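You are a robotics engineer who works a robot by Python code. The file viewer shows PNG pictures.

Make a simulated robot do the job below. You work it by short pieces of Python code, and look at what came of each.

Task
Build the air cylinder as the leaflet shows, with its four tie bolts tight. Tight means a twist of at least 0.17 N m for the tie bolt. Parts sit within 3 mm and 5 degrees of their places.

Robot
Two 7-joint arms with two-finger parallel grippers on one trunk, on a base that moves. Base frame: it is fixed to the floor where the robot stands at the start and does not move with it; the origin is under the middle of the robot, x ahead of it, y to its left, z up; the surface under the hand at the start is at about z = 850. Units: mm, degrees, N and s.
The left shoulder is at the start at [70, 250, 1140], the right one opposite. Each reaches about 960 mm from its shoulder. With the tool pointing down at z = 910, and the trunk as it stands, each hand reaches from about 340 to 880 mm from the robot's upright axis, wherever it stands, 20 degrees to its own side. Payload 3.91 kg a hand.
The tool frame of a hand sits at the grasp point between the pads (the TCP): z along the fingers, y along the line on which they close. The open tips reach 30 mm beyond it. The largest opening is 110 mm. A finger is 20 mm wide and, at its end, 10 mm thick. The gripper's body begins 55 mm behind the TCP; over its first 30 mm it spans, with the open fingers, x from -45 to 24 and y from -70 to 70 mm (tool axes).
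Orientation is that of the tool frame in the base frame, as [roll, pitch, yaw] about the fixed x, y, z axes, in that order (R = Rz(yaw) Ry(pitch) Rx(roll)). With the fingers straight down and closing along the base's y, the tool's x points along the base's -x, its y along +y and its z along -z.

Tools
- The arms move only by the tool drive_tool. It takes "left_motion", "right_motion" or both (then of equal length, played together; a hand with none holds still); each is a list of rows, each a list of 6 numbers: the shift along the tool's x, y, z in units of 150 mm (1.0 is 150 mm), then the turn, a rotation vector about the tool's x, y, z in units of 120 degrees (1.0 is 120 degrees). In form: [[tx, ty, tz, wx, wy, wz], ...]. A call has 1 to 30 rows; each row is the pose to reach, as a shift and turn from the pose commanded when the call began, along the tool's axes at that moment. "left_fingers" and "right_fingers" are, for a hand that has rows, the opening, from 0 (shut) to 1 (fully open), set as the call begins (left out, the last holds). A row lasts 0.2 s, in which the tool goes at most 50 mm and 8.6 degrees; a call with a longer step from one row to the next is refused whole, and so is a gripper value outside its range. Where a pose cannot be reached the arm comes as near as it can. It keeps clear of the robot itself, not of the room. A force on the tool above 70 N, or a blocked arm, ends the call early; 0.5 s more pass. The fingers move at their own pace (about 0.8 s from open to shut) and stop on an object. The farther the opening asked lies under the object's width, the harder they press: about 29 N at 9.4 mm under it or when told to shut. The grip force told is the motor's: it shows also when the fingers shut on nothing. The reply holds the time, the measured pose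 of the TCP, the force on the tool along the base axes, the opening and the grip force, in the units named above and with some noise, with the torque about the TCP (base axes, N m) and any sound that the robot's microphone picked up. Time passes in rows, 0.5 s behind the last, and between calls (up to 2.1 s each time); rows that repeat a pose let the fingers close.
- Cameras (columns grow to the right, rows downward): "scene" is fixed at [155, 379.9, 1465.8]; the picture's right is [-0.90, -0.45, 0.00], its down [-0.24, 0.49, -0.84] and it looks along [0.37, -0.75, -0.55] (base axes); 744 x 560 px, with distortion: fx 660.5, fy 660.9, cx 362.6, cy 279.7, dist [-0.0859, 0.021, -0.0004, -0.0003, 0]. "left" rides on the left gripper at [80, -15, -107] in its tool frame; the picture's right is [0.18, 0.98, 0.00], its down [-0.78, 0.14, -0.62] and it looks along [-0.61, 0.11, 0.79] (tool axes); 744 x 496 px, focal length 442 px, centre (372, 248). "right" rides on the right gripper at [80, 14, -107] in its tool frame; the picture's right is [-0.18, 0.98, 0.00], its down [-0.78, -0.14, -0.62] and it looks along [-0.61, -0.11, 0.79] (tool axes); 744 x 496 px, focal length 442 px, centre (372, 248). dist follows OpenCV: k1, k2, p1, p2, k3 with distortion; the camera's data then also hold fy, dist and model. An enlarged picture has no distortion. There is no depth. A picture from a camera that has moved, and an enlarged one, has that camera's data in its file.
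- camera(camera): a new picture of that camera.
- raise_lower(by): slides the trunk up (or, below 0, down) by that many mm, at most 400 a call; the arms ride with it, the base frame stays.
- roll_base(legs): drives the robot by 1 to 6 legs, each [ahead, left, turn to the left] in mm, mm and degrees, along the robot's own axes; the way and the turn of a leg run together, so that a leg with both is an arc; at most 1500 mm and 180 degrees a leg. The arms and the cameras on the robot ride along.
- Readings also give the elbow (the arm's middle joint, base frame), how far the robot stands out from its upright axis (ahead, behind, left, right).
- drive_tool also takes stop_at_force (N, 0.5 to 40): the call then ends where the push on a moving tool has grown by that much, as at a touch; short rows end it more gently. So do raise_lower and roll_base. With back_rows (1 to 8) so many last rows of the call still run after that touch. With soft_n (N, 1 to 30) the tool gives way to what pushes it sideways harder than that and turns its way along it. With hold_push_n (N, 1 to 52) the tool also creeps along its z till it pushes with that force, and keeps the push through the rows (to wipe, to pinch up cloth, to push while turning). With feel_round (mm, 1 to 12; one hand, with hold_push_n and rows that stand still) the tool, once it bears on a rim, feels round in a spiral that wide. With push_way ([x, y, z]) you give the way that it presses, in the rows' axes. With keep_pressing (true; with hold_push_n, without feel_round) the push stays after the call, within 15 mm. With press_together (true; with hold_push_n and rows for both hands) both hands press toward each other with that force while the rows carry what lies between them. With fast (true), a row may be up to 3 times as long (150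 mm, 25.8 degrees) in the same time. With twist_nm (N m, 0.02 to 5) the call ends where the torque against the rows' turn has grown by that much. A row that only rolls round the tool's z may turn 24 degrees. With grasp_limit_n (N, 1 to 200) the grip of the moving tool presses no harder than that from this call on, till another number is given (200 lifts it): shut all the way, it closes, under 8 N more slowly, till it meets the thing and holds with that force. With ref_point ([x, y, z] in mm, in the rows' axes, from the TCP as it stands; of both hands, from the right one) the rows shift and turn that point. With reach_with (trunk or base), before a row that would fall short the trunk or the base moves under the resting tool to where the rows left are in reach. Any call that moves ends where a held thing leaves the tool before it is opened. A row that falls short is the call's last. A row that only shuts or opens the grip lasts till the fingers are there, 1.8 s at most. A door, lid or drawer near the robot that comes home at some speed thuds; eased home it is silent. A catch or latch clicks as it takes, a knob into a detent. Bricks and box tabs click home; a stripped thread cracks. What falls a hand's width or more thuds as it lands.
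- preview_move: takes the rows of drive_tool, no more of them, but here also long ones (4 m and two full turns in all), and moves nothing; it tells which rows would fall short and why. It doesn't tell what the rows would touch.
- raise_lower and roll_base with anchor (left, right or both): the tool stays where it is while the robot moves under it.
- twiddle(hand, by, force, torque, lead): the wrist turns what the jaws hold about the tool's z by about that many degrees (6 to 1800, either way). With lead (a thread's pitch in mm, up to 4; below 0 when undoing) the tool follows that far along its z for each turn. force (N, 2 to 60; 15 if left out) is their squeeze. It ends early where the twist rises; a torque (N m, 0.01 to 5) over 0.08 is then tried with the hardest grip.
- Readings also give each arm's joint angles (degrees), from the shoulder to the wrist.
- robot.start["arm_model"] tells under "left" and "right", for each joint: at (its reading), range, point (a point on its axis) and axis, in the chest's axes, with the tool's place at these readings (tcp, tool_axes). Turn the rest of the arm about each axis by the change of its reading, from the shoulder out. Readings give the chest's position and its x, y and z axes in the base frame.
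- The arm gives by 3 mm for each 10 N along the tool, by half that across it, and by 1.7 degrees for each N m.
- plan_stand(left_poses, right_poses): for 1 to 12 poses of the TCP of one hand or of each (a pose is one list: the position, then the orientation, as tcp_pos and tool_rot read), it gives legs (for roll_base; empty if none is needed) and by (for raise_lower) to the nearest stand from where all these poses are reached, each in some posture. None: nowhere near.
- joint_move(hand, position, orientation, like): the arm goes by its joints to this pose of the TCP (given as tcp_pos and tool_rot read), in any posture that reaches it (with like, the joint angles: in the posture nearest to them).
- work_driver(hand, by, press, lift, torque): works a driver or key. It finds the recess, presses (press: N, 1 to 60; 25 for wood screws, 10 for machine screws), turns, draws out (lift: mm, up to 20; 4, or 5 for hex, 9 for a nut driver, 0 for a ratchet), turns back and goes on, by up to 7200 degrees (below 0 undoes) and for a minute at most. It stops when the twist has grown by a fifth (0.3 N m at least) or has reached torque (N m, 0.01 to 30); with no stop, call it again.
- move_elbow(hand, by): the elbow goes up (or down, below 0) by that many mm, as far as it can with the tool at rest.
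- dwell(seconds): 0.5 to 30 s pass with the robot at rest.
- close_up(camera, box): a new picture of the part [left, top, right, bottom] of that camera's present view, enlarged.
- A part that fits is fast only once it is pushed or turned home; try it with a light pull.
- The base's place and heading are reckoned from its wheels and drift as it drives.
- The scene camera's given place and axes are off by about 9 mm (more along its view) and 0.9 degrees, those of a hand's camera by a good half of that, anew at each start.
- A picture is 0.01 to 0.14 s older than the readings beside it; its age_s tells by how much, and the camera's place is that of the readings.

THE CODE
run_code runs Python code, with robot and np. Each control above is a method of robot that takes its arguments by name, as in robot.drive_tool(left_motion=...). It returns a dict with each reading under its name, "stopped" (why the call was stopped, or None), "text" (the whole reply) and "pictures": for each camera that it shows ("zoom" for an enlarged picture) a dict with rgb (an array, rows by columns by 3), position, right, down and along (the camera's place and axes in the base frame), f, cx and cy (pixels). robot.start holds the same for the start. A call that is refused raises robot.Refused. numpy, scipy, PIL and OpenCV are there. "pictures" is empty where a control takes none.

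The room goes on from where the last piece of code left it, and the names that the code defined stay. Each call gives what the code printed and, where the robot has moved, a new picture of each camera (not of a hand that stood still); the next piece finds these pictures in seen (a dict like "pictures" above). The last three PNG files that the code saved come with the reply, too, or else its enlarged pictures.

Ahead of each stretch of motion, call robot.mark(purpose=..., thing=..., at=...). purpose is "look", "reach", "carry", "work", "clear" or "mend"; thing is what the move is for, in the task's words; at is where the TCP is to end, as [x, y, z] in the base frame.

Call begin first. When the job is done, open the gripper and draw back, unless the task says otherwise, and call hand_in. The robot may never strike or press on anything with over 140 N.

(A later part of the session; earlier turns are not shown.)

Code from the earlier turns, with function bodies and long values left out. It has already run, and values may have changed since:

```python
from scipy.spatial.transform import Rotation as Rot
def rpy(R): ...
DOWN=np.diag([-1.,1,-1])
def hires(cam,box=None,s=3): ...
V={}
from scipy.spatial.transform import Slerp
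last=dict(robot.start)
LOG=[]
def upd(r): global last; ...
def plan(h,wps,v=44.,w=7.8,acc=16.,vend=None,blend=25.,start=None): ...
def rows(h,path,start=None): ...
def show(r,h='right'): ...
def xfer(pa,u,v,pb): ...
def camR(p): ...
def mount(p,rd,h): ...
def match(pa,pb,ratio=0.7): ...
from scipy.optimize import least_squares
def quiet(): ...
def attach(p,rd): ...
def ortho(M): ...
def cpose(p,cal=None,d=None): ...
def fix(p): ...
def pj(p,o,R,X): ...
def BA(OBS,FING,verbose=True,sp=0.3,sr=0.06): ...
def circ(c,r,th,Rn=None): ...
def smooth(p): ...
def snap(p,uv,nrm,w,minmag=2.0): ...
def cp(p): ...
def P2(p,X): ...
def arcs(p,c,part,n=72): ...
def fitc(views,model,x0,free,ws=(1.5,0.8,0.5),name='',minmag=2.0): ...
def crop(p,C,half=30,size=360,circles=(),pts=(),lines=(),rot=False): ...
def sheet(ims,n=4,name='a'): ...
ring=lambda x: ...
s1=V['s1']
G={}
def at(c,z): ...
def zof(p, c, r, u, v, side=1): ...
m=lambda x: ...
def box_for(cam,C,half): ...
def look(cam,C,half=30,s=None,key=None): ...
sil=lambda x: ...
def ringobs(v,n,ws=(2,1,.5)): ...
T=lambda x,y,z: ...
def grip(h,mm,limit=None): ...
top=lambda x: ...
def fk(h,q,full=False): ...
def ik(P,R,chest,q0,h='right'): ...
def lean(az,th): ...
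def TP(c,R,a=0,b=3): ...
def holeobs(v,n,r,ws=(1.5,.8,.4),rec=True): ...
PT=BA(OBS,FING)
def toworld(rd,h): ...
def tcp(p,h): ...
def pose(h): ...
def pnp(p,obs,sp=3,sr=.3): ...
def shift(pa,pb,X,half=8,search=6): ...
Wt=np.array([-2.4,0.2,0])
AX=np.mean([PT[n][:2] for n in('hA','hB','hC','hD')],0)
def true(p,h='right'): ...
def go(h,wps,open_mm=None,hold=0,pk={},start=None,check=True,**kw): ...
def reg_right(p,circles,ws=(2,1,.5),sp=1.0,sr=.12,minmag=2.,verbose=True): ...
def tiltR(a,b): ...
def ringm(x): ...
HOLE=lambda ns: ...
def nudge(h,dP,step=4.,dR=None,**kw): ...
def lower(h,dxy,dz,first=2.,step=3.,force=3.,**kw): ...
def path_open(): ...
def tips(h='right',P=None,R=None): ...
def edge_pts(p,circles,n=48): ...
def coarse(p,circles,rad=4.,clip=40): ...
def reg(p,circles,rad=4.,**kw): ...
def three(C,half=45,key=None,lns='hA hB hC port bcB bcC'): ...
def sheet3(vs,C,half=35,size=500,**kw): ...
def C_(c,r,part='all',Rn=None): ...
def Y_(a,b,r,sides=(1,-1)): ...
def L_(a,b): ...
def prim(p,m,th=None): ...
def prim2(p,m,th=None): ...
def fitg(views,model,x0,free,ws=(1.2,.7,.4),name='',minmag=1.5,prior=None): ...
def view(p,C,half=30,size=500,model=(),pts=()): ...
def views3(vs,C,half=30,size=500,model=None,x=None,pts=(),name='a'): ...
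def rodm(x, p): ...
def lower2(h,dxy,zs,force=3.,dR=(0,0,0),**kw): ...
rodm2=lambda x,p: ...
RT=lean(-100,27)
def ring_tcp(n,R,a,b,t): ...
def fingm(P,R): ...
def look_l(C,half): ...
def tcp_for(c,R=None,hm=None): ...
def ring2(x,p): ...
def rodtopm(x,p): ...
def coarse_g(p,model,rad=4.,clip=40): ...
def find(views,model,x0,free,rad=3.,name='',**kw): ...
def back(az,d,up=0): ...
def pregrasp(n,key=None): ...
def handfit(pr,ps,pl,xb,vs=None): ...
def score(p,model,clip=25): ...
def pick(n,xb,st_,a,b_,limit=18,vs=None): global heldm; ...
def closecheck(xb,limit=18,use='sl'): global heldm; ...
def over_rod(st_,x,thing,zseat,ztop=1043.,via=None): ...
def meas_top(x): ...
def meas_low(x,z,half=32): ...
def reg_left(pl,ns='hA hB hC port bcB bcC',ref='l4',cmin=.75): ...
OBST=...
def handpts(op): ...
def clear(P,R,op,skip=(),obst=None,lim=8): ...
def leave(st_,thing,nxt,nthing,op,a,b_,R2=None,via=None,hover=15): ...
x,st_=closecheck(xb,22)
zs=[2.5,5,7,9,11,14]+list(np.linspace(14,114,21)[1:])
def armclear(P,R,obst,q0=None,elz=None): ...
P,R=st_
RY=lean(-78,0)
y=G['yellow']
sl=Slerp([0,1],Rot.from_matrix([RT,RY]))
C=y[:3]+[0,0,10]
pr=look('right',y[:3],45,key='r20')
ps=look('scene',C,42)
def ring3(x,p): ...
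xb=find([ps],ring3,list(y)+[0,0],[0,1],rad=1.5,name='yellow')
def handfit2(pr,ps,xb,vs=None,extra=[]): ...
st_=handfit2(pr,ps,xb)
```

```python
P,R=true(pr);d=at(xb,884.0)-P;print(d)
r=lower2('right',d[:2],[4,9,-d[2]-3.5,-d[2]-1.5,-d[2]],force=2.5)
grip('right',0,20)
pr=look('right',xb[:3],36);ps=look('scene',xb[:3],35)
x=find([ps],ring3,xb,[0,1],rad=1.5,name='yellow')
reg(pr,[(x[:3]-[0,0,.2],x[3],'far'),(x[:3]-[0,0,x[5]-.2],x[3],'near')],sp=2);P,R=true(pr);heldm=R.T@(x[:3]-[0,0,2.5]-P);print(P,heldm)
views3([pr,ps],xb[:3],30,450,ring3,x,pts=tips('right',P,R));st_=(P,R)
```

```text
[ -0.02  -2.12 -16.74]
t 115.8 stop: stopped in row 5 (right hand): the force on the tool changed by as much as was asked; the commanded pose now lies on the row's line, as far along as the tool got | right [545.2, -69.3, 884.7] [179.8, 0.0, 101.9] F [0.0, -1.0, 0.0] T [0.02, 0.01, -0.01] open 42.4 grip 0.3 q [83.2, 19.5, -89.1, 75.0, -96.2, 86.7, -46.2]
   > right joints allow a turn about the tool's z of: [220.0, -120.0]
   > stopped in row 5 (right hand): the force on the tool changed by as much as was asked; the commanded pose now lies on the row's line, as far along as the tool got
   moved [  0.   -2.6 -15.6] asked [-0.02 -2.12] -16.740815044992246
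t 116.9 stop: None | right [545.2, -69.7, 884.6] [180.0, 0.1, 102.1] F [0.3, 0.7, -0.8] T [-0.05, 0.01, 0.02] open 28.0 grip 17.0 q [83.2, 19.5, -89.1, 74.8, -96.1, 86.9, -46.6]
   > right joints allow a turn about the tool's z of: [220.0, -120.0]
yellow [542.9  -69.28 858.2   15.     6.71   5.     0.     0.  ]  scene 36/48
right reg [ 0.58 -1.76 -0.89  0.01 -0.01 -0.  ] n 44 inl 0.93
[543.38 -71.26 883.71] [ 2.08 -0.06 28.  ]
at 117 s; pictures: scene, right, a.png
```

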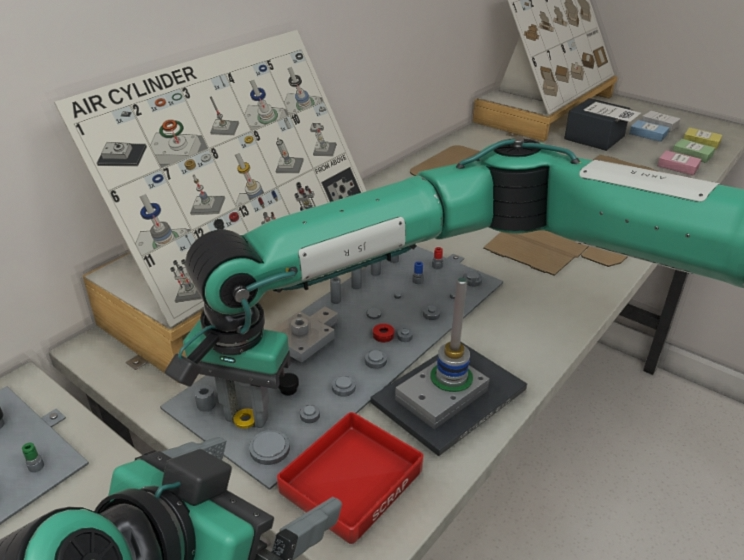

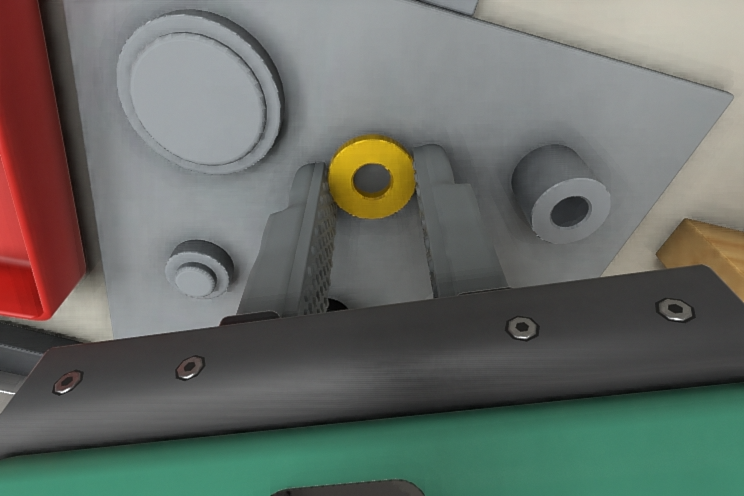

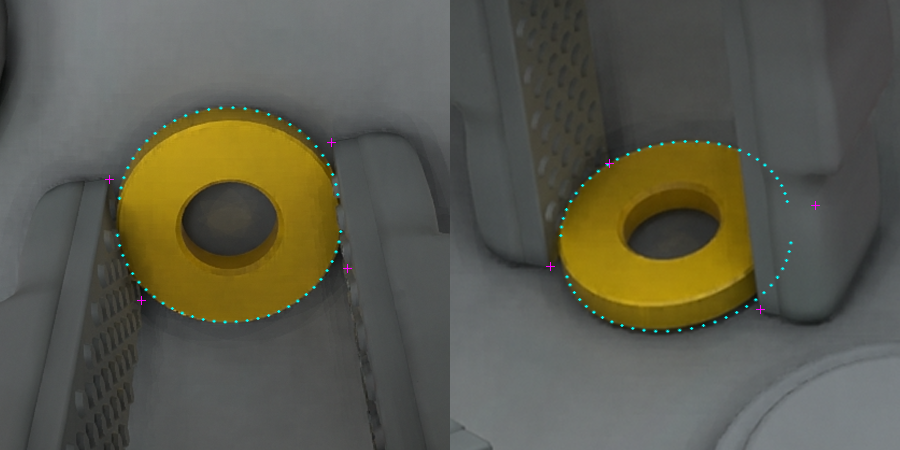

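```python
RT27=RT;RT=RY
def ring2(x,p):
    Rn=tiltR(x[6],x[7]);u=Rn[:,2];c=x[:3];b=c-u*x[5];up=p['position'][2]>c[2]
    m=[C_(c-u*.2,x[3],'far' if up else 'near',Rn),C_(b+u*.2,x[3],'near' if up else 'far',Rn)]
    return m+([Y_(b+u,c-u,x[3])] if p['cam']!='right' else [])
def rodtopm(x,p):
    c=x[:3];u=c-at(AX,885);u=u/np.linalg.norm(u)
    if p['cam']=='right': return [Y_(c-u*12,c-u*60,6)]
    m=[Y_(c-u*(3 if p['cam']=='left' else 18),c-u*33,6)]
    if p['cam']=='left': m.append(C_(c,4.9,'near'))
    return m
def meas_top(x,holes='hC hD hA hB'):
    C=at(AX,1035);pr=look('right',at(AX,990),85,s=3.2);ps=look('scene',C,40);pl=look_l(C,40)
    reg(pr,HOLE(holes));P,R=true(pr)
    xr=find([pr,ps,pl],ring2,list(P+R@heldm+[0,0,x[5]/2])+list(x[3:6])+[0,0],[0,1,2],name='ring')
    xt=find([pr,ps,pl],rodtopm,list(at(AX,1034)),[0,2],name='rod top')
    print('ring-rod',xr[:3]-xt,'rod-axis',xt[:2]-AX,'held',R.T@(xr[:3]-[0,0,x[5]/2]-P))
    sheet([view(pr,at(AX,1000),55,450,ring2(xr,pr)+rodtopm(xt,pr)+[C_(*m) for m in HOLE(holes)])]+[view(p,C,30,450,ring2(xr,p)+rodtopm(xt,p)) for p in(ps,pl)],3);return xr,xt
xr,xt=over_rod(st_,x,'yellow ring',953,ztop=1043,via=[(st_[0]+[-15,-5,95],RY)])
```

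```text
t 120.4 stop: None | right [335.2, -224.9, 1070.1] [180.0, 0.1, 102.1] F [-0.3, 0.1, -1.1] T [-0.01, -0.01, 0.0] open 28.0 grip 17.0 q [100.1, 53.2, -82.0, 120.8, -76.6, 100.6, -32.9]
   > right joints allow a turn about the tool's z of: [210.0, -140.0]
   rows 13 moved-asked [-0.36  0.93 -1.8 ] rot err [-0.09 -0.03  0.1 ]
right reg [-0.02 -0.97  1.2  -0.08  0.03  0.12] n 160 inl 0.98
ring [ 332.59 -223.32 1046.56   15.      6.71    5.      0.      0.  ]  right 41/56 scene 52/88 left 62/71
rod top [ 333.4  -225.37 1033.9 ]  right 22/23 scene 16/32 left 61/61
ring-rod [-0.81  2.05 12.66] rod-axis [0.15 0.  ] held [ 2.42  0.33 27.23]
at 120 s; pictures: scene, right, a.png
```

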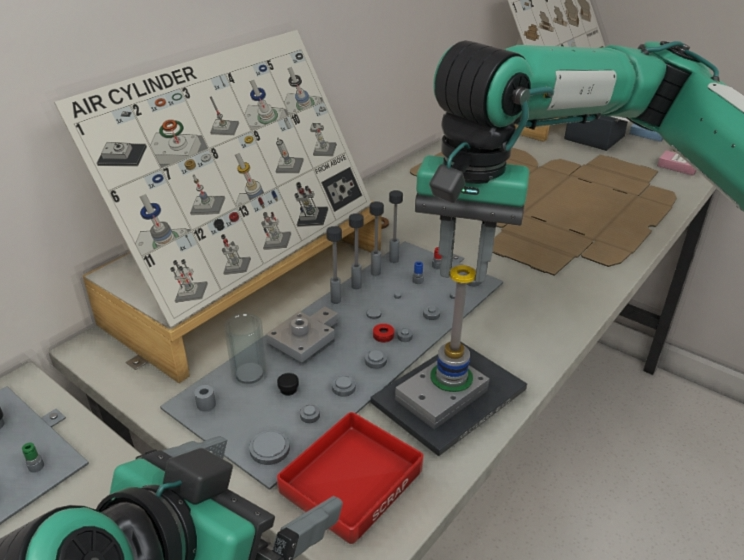

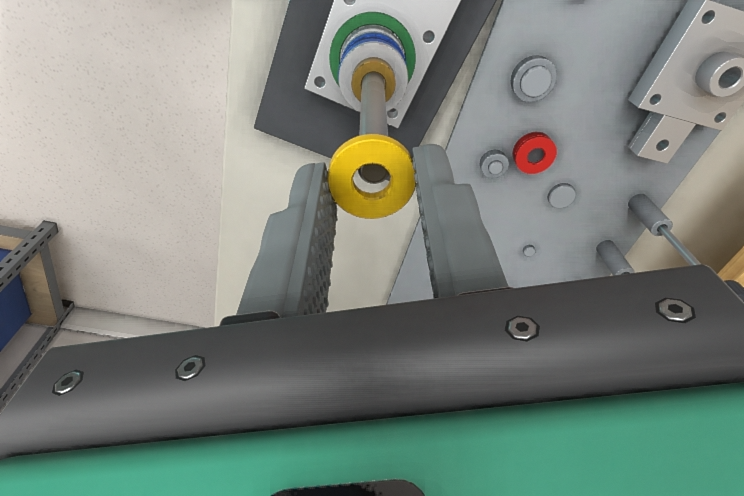

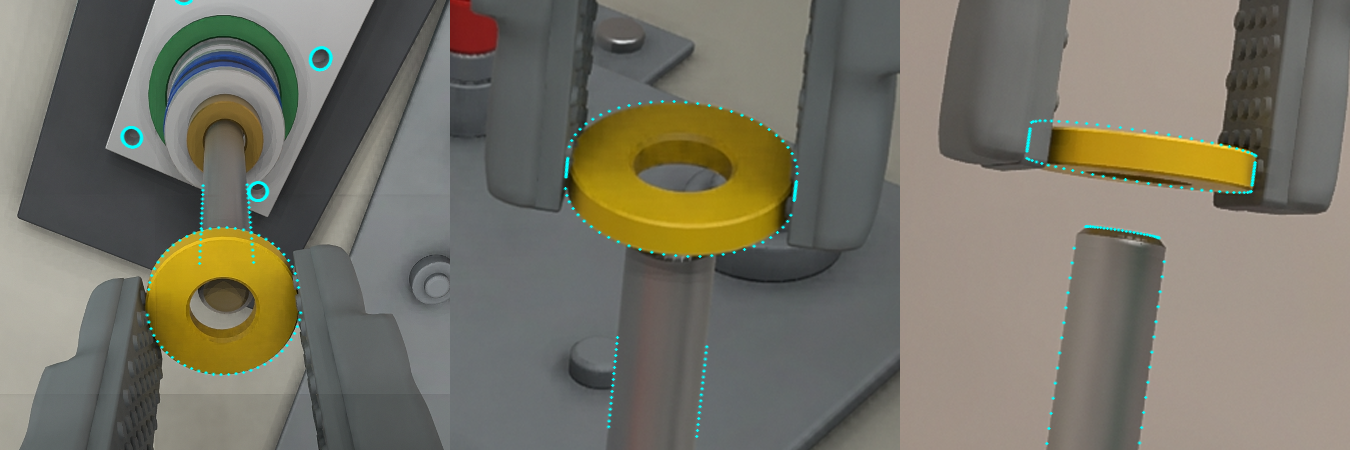

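```python
pr=look('right',at(AX,1040),22);ps=look('scene',at(AX,1035),40);pl=look_l(at(AX,1035),40)
pw=look('right',at(AX,990),85,s=3.2);reg(pw,HOLE('hC hD hA hB'));pr['d']=pw['d'];fix(pr)
a0=np.degrees(np.arctan2(*(AX-pr['position'][:2])[::-1]))
m=lambda x,p:[C_(x[:3]-[0,0,1.1],6,np.linspace(a0-55,a0+55,20))] if p['cam']=='right' else rodtopm(x,p)
xt=fitg([pr,pl],m,xt,[0,1,2],name='rod top');xr=fitg([pr,ps,pl],ring2,xr,[0,1,2,3],name='ring')
off=xr[:2]-xt[:2];print(off)
assert np.linalg.norm(off-[-.81,2.05])<.8
zs=[1.5,3.5,5.5,7.5,9.5,11.5,14]
r=lower2('right',-off*.9,zs+[17.5],force=3)
if not r['stopped']:
    P,R=true(pw);togo=P[2]-17.5-(1034-55+3.5);print(togo)
    r=lower2('right',(0,0),list(np.linspace(0,togo,16)[1:]),force=4,soft_n=2)
C=at(AX,990);pl=look_l(C,70);ps=look('scene',C,70);views3((ps,pl),C,65,500)
```

```text
right reg [-0.02 -0.97  1.19 -0.08  0.03  0.12] n 160 inl 0.97
rod top [ 333.34 -225.63 1033.91]  right 20/20 left 61/61
ring [ 332.44 -223.26 1046.56   14.88    6.71    5.      0.      0.  ]  right 48/57 scene 53/87 left 53/70
[-0.9   2.37]
t 122.4 stop: None | right [335.0, -228.7, 1053.9] [180.0, 0.1, 102.1] F [0.3, 0.0, 0.4] T [0.01, 0.01, 0.0] open 28.0 grip 16.9 q [98.3, 54.0, -82.7, 121.6, -78.6, 99.2, -33.3]
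   > right joints allow a turn about the tool's z of: [210.0, -140.0]
   moved [ -0.2  -3.8 -16.2] asked [ 0.81 -2.13] -17.5
71.28971027795296
t 125.9 stop: None | right [337.0, -228.1, 980.9] [180.0, 0.1, 102.1] F [0.5, 0.0, -0.5] T [0.0, 0.0, -0.02] open 28.0 grip 17.4 q [91.1, 54.8, -86.1, 123.5, -87.1, 93.6, -33.3]
   > right joints allow a turn about the tool's z of: [200.0, -130.0]
   moved [  2.    0.6 -73. ] asked (0, 0) -71.28971027795296
at 126 s; pictures: scene, right, a.png
```

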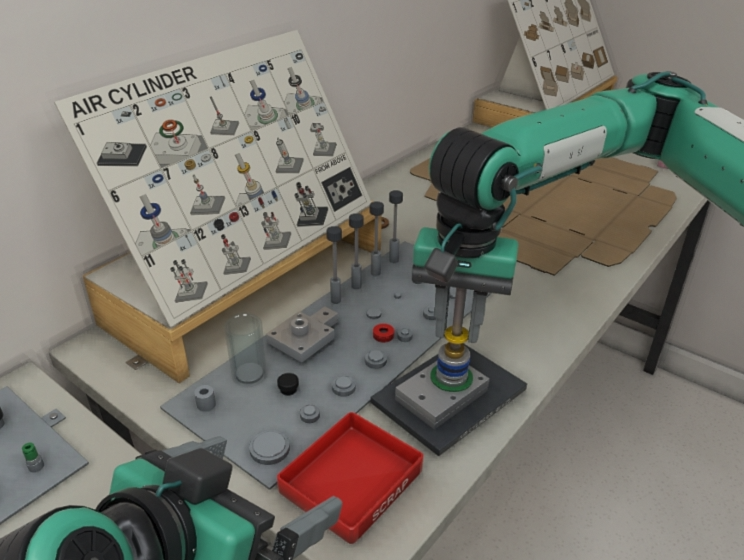

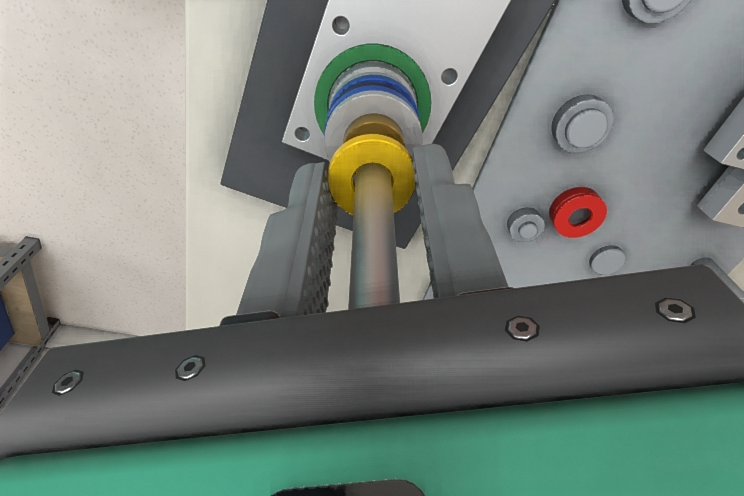

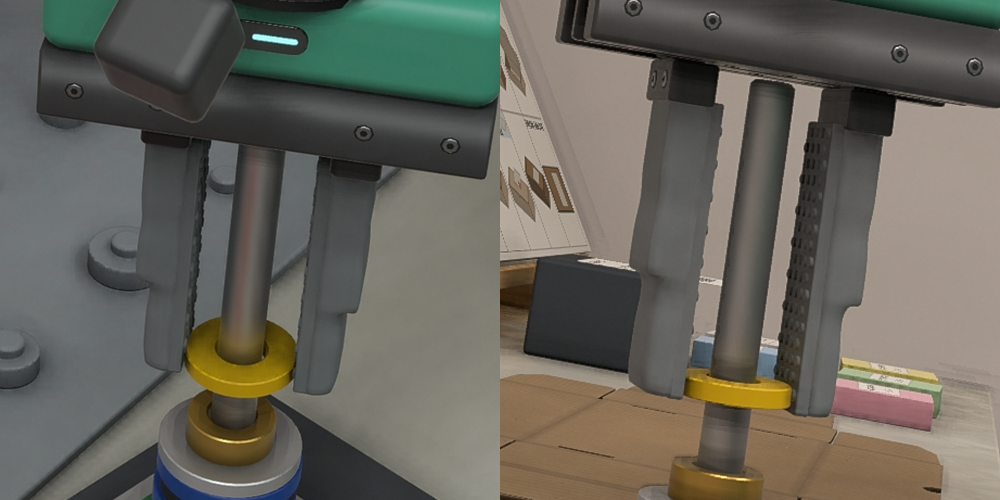

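```python
P,R=pose('right');tu=np.array([587.,-139.8,938.8,24,20.5,86,0,0])
robot.mark(purpose='clear',thing='yellow ring',at=list(P+back(-78,45,20)))
grip('right',62)
robot.mark(purpose='reach',thing='tube',at=list(at(tu,949)))
sl=Slerp([0,1],Rot.from_matrix([RY,DOWN]))
go('right',[(P+back(-78,48,22),RY),([450,-255,1020],sl(.3).as_matrix()),(at(tu,1012),DOWN),(at(tu,976),DOWN)],pk=dict(blend=20,acc=12))
C=at(tu,930)
pr=look('right',at(tu,915),62,key='r21');ps=look('scene',C,45);pl=look_l(at(tu,915),45);pl2=look_l(at(AX,920),36)
tubem=lambda x,p:[C_(x[:3],24,'all'),C_(x[:3],20.6,'all')]
sheet([view(pr,at(tu,915),55,450,tubem(tu,pr)),view(ps,C,45,450,tubem(tu,ps),tips()),view(pl,C,45,450,tubem(tu,pl),tips()),view(pl2,at(AX,918),36,450)],4)
```

```text
t 126.7 stop: None | right [336.8, -227.9, 980.7] [179.6, -0.1, 102.1] F [-0.1, 0.1, -0.1] T [0.01, 0.02, 0.01] open 62.6 grip 0.1 q [91.0, 55.0, -86.0, 123.8, -87.3, 93.3, -33.3]
   > right joints allow a turn about the tool's z of: [200.0, -130.0]
t 130.3 stop: None | right [588.9, -140.4, 974.3] [-179.7, -0.4, 179.8] F [-0.6, -0.5, 0.5] T [-0.03, 0.0, 0.0] open 62.6 grip 0.0 q [89.4, 22.9, -85.6, 68.0, -92.2, 93.9, -134.7]
   > right joints allow a turn about the tool's z of: [300.0, -30.0]
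   rows 16 moved-asked [-0.5 -0.4 -1.7] rot err [-0.3  0.4 -0.2]
at 130 s; pictures: scene, right, a.png
```

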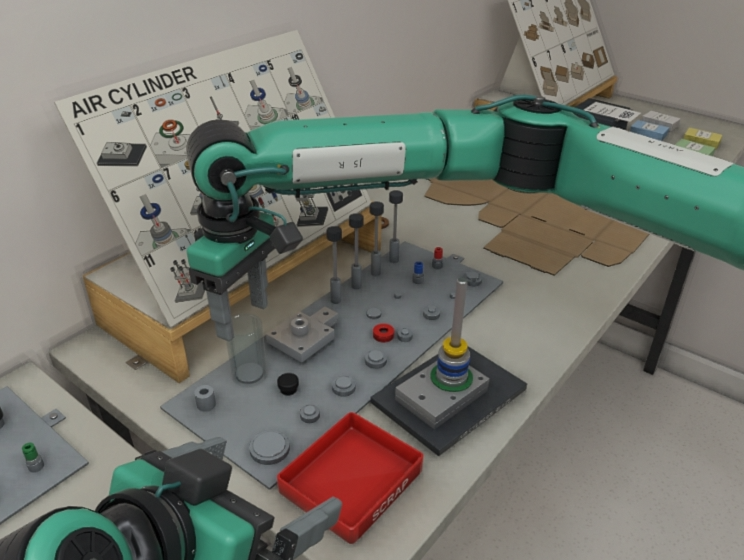

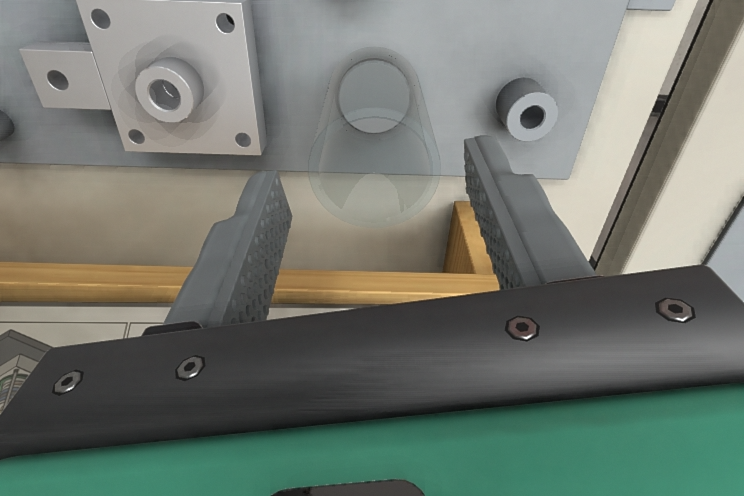

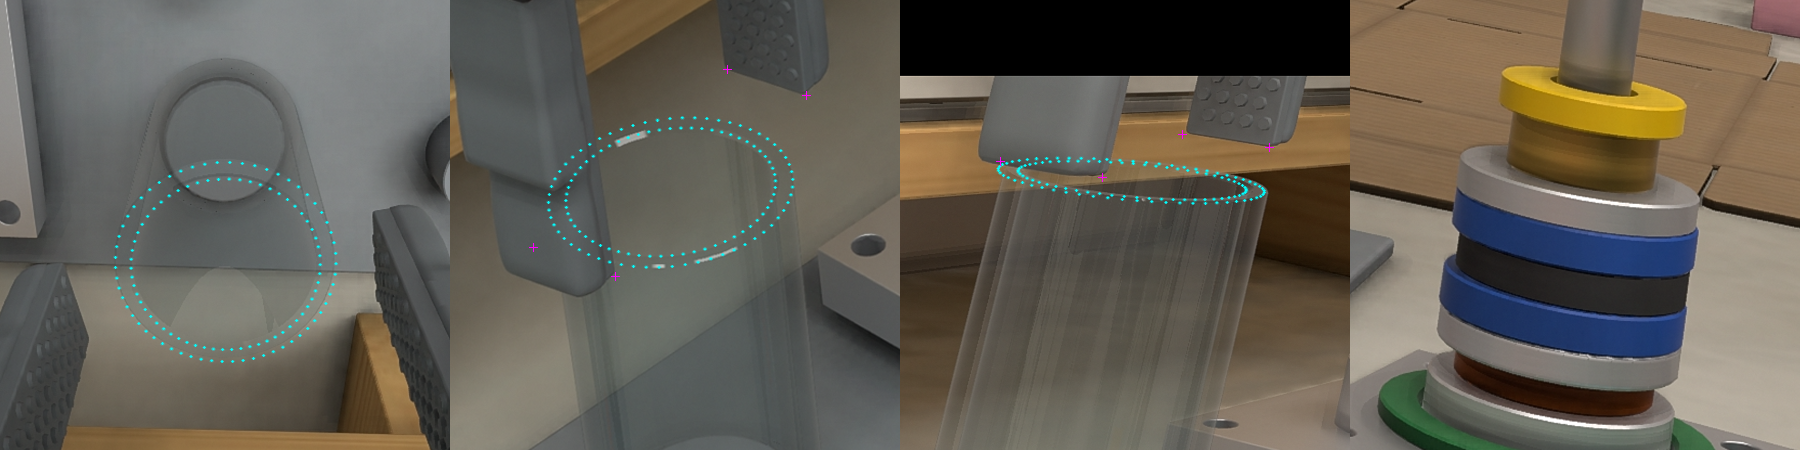

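```python
V['r22']=fix(attach(hires('right',[0,0,560,250],4),last))
reg(pr,[(tu[:3],24,'all')],rad=2,minmag=.6);P,R=true(pr);print(P)
Rh=Slerp([0,1],Rot.from_matrix([R,DOWN]))(.7).as_matrix()
go('right',[(at(tu,949),Rh)],start=(P,R),pk=dict(acc=8))
grip('right',0,24)
pr=look('right',at(tu,915),62,key='r23');pl=look_l(at(tu,900),50);ps=look('scene',at(tu,900),55)
sheet([view(pr,at(tu,915),55,450,tubem(tu,pr)),view(ps,at(tu,900),55,450,tubem(tu,ps),tips()),view(pl,at(tu,900),55,450,tubem(tu,pl),tips())],3)
```

```text
right reg [ 0.52  0.23  0.55 -0.01 -0.02  0.  ] n 46 inl 0.89
[ 587.02 -139.97  974.85]
t 131.6 stop: None | right [588.6, -139.6, 949.4] [-179.8, 0.1, -179.8] F [0.7, 0.2, 0.5] T [-0.02, 0.01, 0.02] open 62.6 grip 0.0 q [87.6, 23.2, -86.2, 68.5, -93.4, 91.5, -135.0]
   > right joints allow a turn about the tool's z of: [310.0, -30.0]
   rows 4 moved-asked [-0.28  0.63  0.95] rot err [-0.11 -0.24  0.26]
t 132.3 stop: None | right [588.4, -140.0, 949.3] [179.8, -0.2, -179.7] F [0.5, -0.2, 0.2] T [0.01, 0.01, 0.01] open 46.8 grip 22.4 q [87.5, 23.3, -86.1, 68.3, -93.0, 91.6, -135.3]
   > right joints allow a turn about the tool's z of: [310.0, -30.0]
at 132 s; pictures: scene, right, a.png
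```

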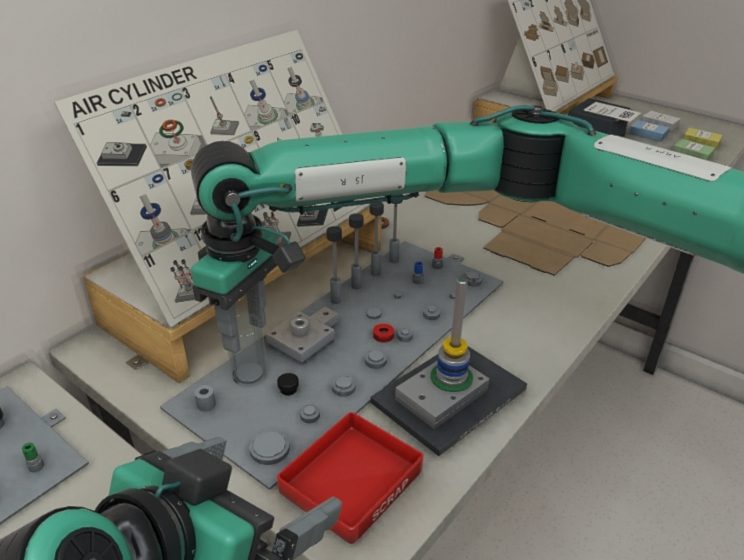

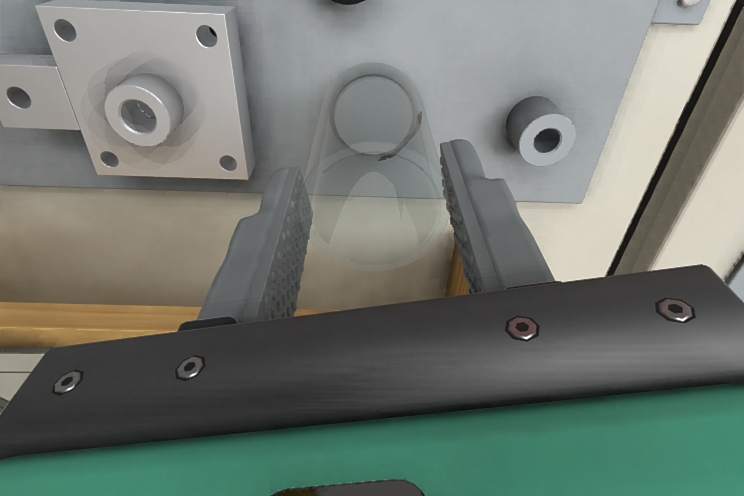

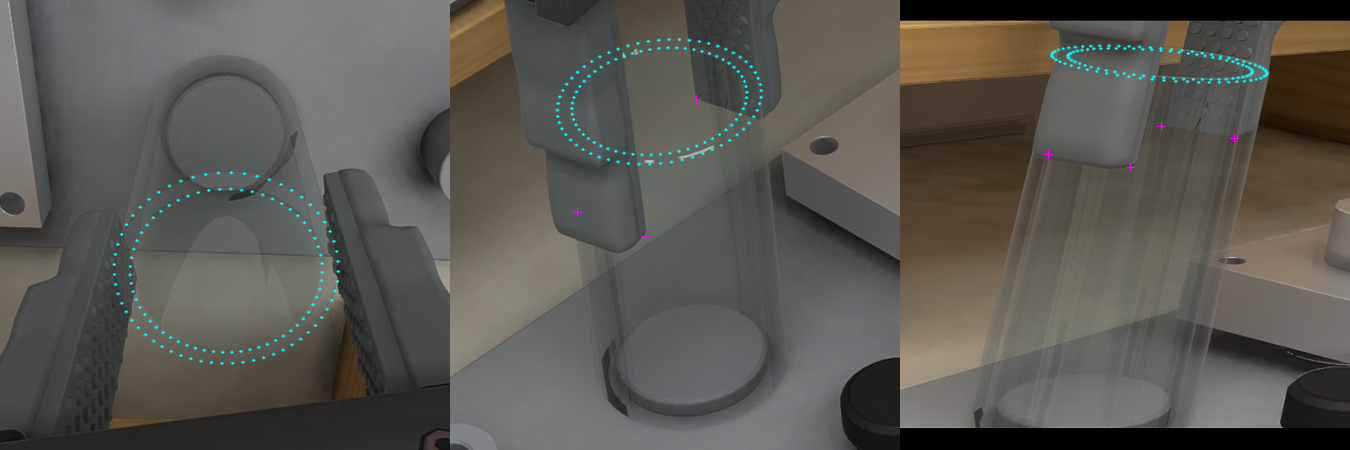

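```python
P,R=pose('right');P=np.array([586.8,-139.8,949.2])
robot.mark(purpose='carry',thing='tube',at=list(at(AX,984.4)))
p1=plan('right',[(P+[0,0,50],DOWN),([420,-196,1152],DOWN),(at(AX,1152),DOWN),(at(AX,1125),DOWN),(at(AX,1031),DOWN)],start=(P,DOWN),blend=22,acc=10,v=34)
print(len(p1))
go('right',[(P+[0,0,50],DOWN),([420,-196,1156],DOWN),(at(AX,1156),DOWN),(at(AX,1031),DOWN)],start=(P,DOWN),pk=dict(blend=20,acc=9,v=32))
C=at(AX,965)
pr=look('right',at(AX,950),62,key='r24');ps=look('scene',C,65,s=6,key='s24');pl=look_l(C,65)
reg(pr,HOLE('hB hC port hD'));P,R=true(pr);print(P,rpy(R))
def tubem(x,p):
    Rn=tiltR(x[3],x[4]);u=Rn[:,2];c=x[:3]
    if p['cam']=='right': return [C_(c+u*86,24,'all',Rn),Y_(c+u*3,c+u*50,24),C_(c,24,'near',Rn)]
    return [Y_(c+u*2,c+u*40,24),Y_(c+u*42,c+u*84,24),C_(c,24,'near',Rn)]
x=fitg([pr,ps,pl],tubem,list(P+R@[0,0,96.3])+[0,0],range(5),ws=(1.5,.8,.5),name='tube',minmag=.6)
print('bottom off',x[:2]-AX)
views3((pr,ps,pl),C,62,600,tubem,x)
```

```text
18
t 136.6 stop: None | right [334.6, -225.6, 1032.0] [179.8, 0.0, -179.8] F [0.2, -0.2, -0.7] T [0.02, -0.03, 0.0] open 46.5 grip 22.0 q [101.0, 54.3, -89.9, 122.6, -79.8, 93.8, -111.4]
   > right joints allow a turn about the tool's z of: [280.0, -60.0]
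   rows 20 moved-asked [-0.25 -0.03  0.9 ] rot err [ 0.  -0.2 -0.1]
right reg [ 0.54  0.43  0.56  0.05 -0.01  0.01] n 192 inl 1.0
[ 332.74 -224.97 1032.56] [ 179.75    0.01 -179.79]
tube [ 333.9  -224.95  936.58   -0.41   -0.19]  right 67/115 scene 74/91 left 84/92
bottom off [0.65 0.42]
at 137 s; pictures: scene, right, a.png
```

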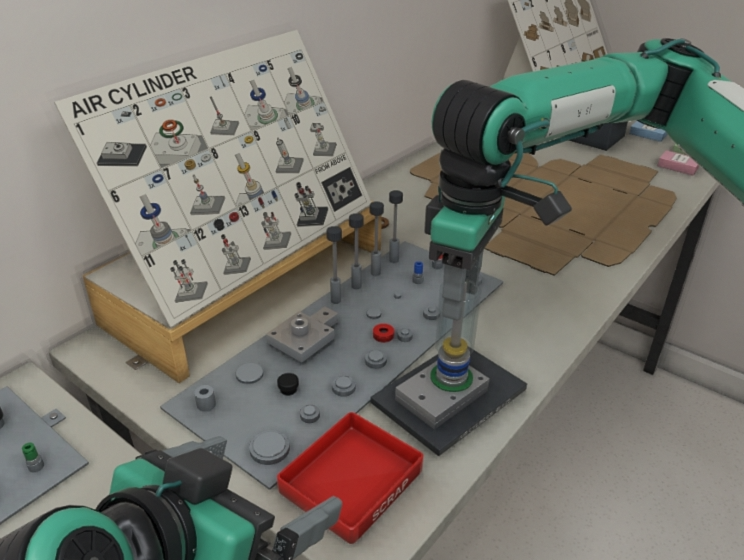

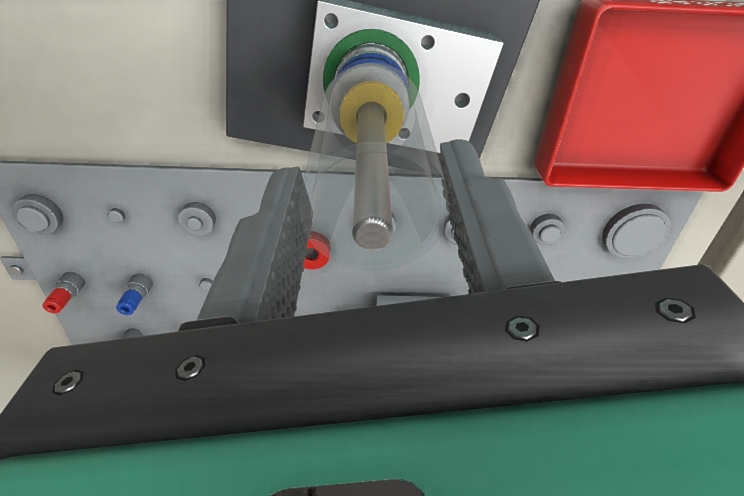

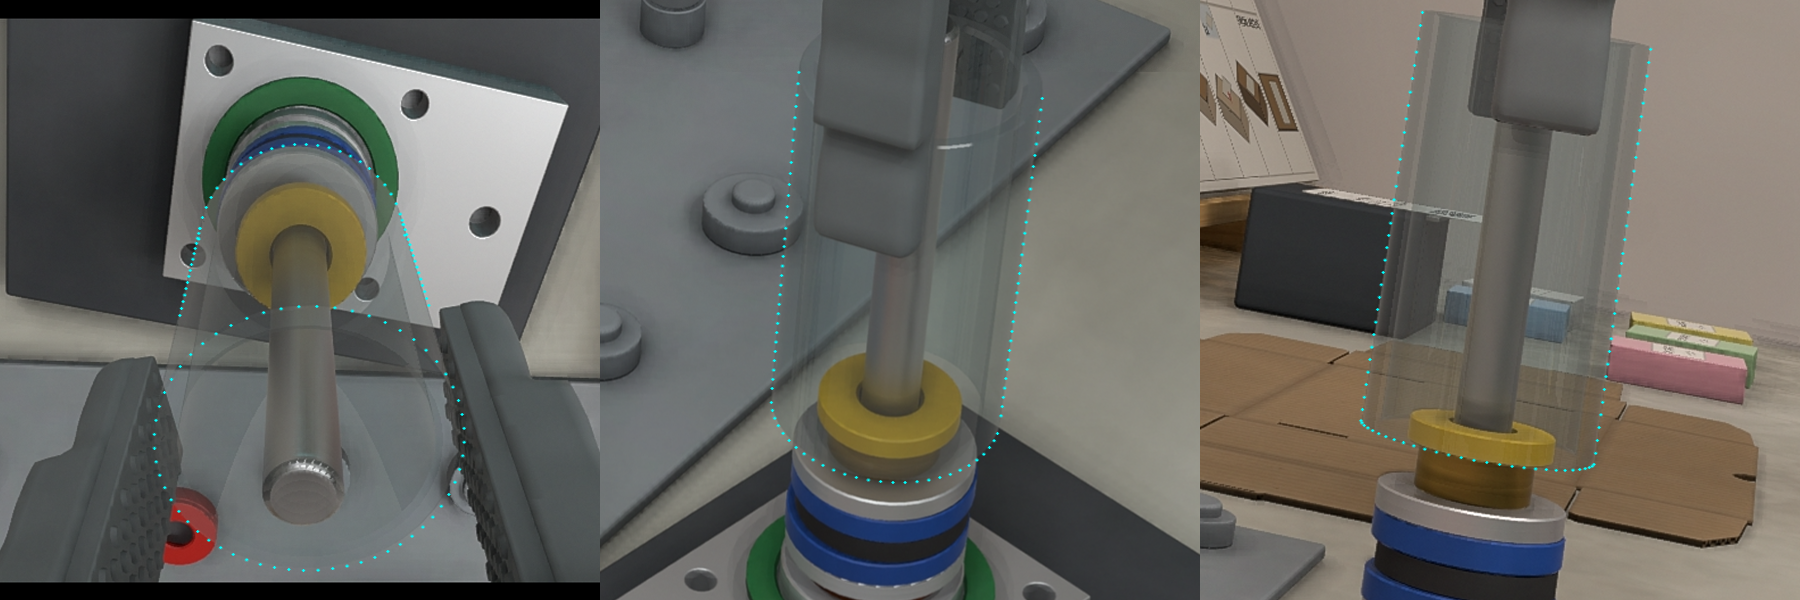

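```python
zs=[3,6,8.5]+list(np.arange(11,49.6,2.4))+[50.5]
r=lower2('right',AX-x[:2],zs,force=4,soft_n=2)
C=at(AX,925)
pr=look('right',at(AX,925),55);ps=look('scene',C,60,s=6);pl=look_l(C,55)
reg(pr,HOLE('hB hC port'));P,R=true(pr);print(P,rpy(R))
x=fitg([pr,ps,pl],tubem,list(P+R@[-1.1,0,96.0])+[0,0],range(5),ws=(1.2,.8,.5),name='tube',minmag=.6)
print('bottom off',x[:2]-AX)
views3((pr,ps,pl),at(AX,915),42,500)
```

```text
t 141.5 stop: stopped in row 21 (right hand): the force on the tool changed by as much as was asked; the commanded pose now lies on the row's line, as far along as the tool got | right [333.9, -226.2, 983.6] [179.8, 0.0, -179.8] F [0.7, 0.7, 0.1] T [0.04, -0.02, 0.0] open 46.5 grip 21.8 q [96.0, 54.9, -92.0, 123.9, -85.6, 90.1, -111.2]
   > right joints allow a turn about the tool's z of: [280.0, -60.0]
   > stopped in row 21 (right hand): the force on the tool changed by as much as was asked; the commanded pose now lies on the row's line, as far along as the tool got
   moved [ -0.7  -0.6 -48.4] asked [-0.65 -0.42] -50.5
right reg [ 0.33  0.36  0.61  0.01 -0.01  0.02] n 144 inl 1.0
[ 331.83 -225.64  984.21] [ 179.79    0.01 -179.78]
tube [ 332.96 -225.72  888.62   -0.37   -0.13]  right 67/106 scene 85/90 left 80/90
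bottom off [-0.29 -0.36]
at 141 s; pictures: scene, right, a.png
```

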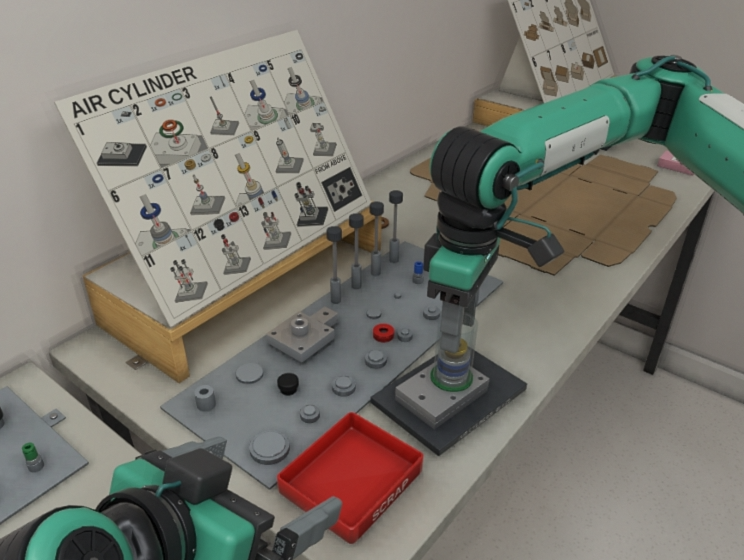

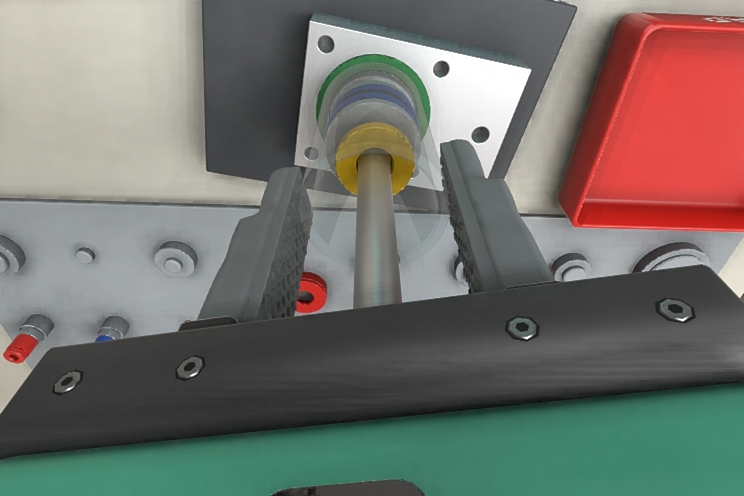

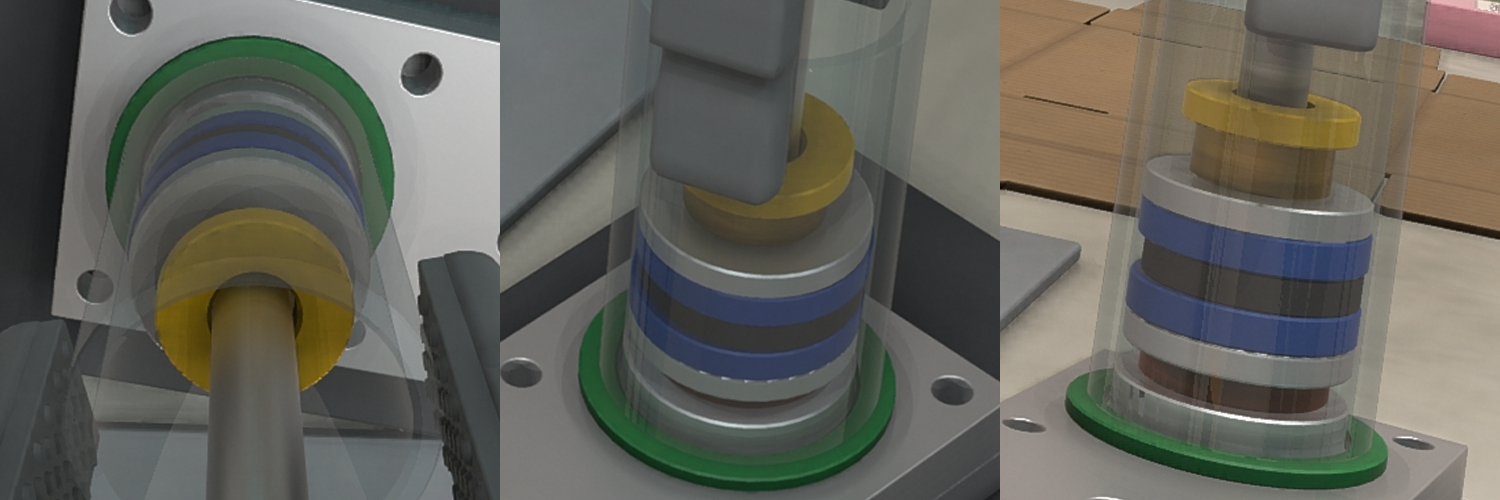

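```python
def sq(c,yaw,z):
    """hole centres of a plate: yaw is the azimuth of the port / away from the ear"""
    u=np.array([np.cos(np.radians(yaw)),np.sin(np.radians(yaw)),0]);v=np.array([u[1],-u[0],0]);c=at(c,z)
    return {'A':c+26*u+26*v,'B':c+26*u-26*v,'C':c-26*u-26*v,'D':c-26*u+26*v,'E':c-54*u,'u':u,'v':v}
dv=(PT['hA']+PT['hB']-PT['hC']-PT['hD']);dw=(PT['hA']+PT['hD']-PT['hB']-PT['hC'])
YAW=(np.degrees(np.arctan2(dv[1],dv[0]))+np.degrees(np.arctan2(dw[1],dw[0]))+90)/2;print('base yaw',YAW,np.linalg.norm(dv)/2,np.linalg.norm(dw)/2)
def capm(x,p):
    # x: top centre (3), yaw, hole radius, ear distance, ear hole radius, half size, tilt(2)
    Rn=tiltR(x[8],x[9]);s=sq([0,0],x[3],0);T=lambda a:x[:3]+Rn@a;u,v=s['u'],s['v'];h=x[7]
    m=[C_(T(s[k]),x[4],'all',Rn) for k in 'ABCD']+[C_(T(-u*x[5]),x[6],'all',Rn)]
    m+=[L_(T(u*h+v*30),T(u*h-v*30)),L_(T(u*30+v*h),T(-u*30+v*h)),L_(T(u*30-v*h),T(-u*30-v*h))]
    return m
r22=V['r22'];r22['d']=V['r21']['d'];fix(r22)
xc=fitg([r22,s1],capm,[558.2,-226,876.5,78.5,3.5,54,4.3,33.5,0,0],range(8),name='cap',ws=(1.5,.8,.5))
views3((r22,s1),xc[:3]+[0,-8,0],55,500,capm,xc)
P,R=true(pr);RC=lean(xc[3]-180,0)
robot.mark(purpose='clear',thing='tube',at=list(P+[55,0,25]))
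grip('right',82)
robot.mark(purpose='reach',thing='end cap',at=list(at(xc,894)))
sl=Slerp([0,1],Rot.from_matrix([DOWN,RC]))
go('right',[(P+[25,0,22],DOWN),(P+[85,0,25],DOWN),([530,-222,975],sl(.85).as_matrix()),(at(xc,955),RC),(at(xc,918),RC)],start=(P,R),pk=dict(blend=18,acc=12))
C=xc[:3];pr=look('right',C,55,key='r25');ps=look('scene',C,60,s=6);pl=look_l(C,55)
s_=sq(xc,xc[3],xc[2]);reg(pr,[(s_[k],xc[4],'all') for k in 'ABCD'],rad=3);st_=true(pr);print(st_[0],rpy(st_[1]))
views3((pr,ps,pl),C,58,500,capm,xc,pts=tips('right',*st_),name='b')
```

```text
base yaw 68.71486150193573 52.20042128085081 52.14643915365525
cap [ 558.39 -226.    876.42   77.95    3.76   54.11    4.39   33.98    0.      0.  ]  right 325/353 scene 355/372
t 142.0 stop: None | right [333.6, -225.8, 983.8] [179.8, -0.1, -179.8] F [-0.8, 0.0, 0.0] T [-0.01, -0.01, -0.01] open 81.7 grip 0.1 q [96.0, 54.8, -92.0, 123.9, -85.6, 90.1, -111.2]
   > right joints allow a turn about the tool's z of: [280.0, -60.0]
t 146.4 stop: None | right [560.1, -224.8, 917.6] [-180.0, 0.1, 78.2] F [0.1, -0.2, -0.7] T [0.01, -0.02, 0.01] open 81.7 grip 0.2 q [90.1, 35.0, -96.1, 78.1, -88.8, 84.1, -34.9]
   > right joints allow a turn about the tool's z of: [210.0, -130.0]
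   rows 20 moved-asked [-0.06  1.36  0.01] rot err [-0.09 -0.09  0.27]
right reg [-0.54 -1.04 -1.15 -0.06  0.02 -0.01] n 192 inl 0.99
[ 557.16 -225.64  916.45] [-180.      0.16   78.19]
at 146 s; pictures: scene, right, a.png, b.png
```

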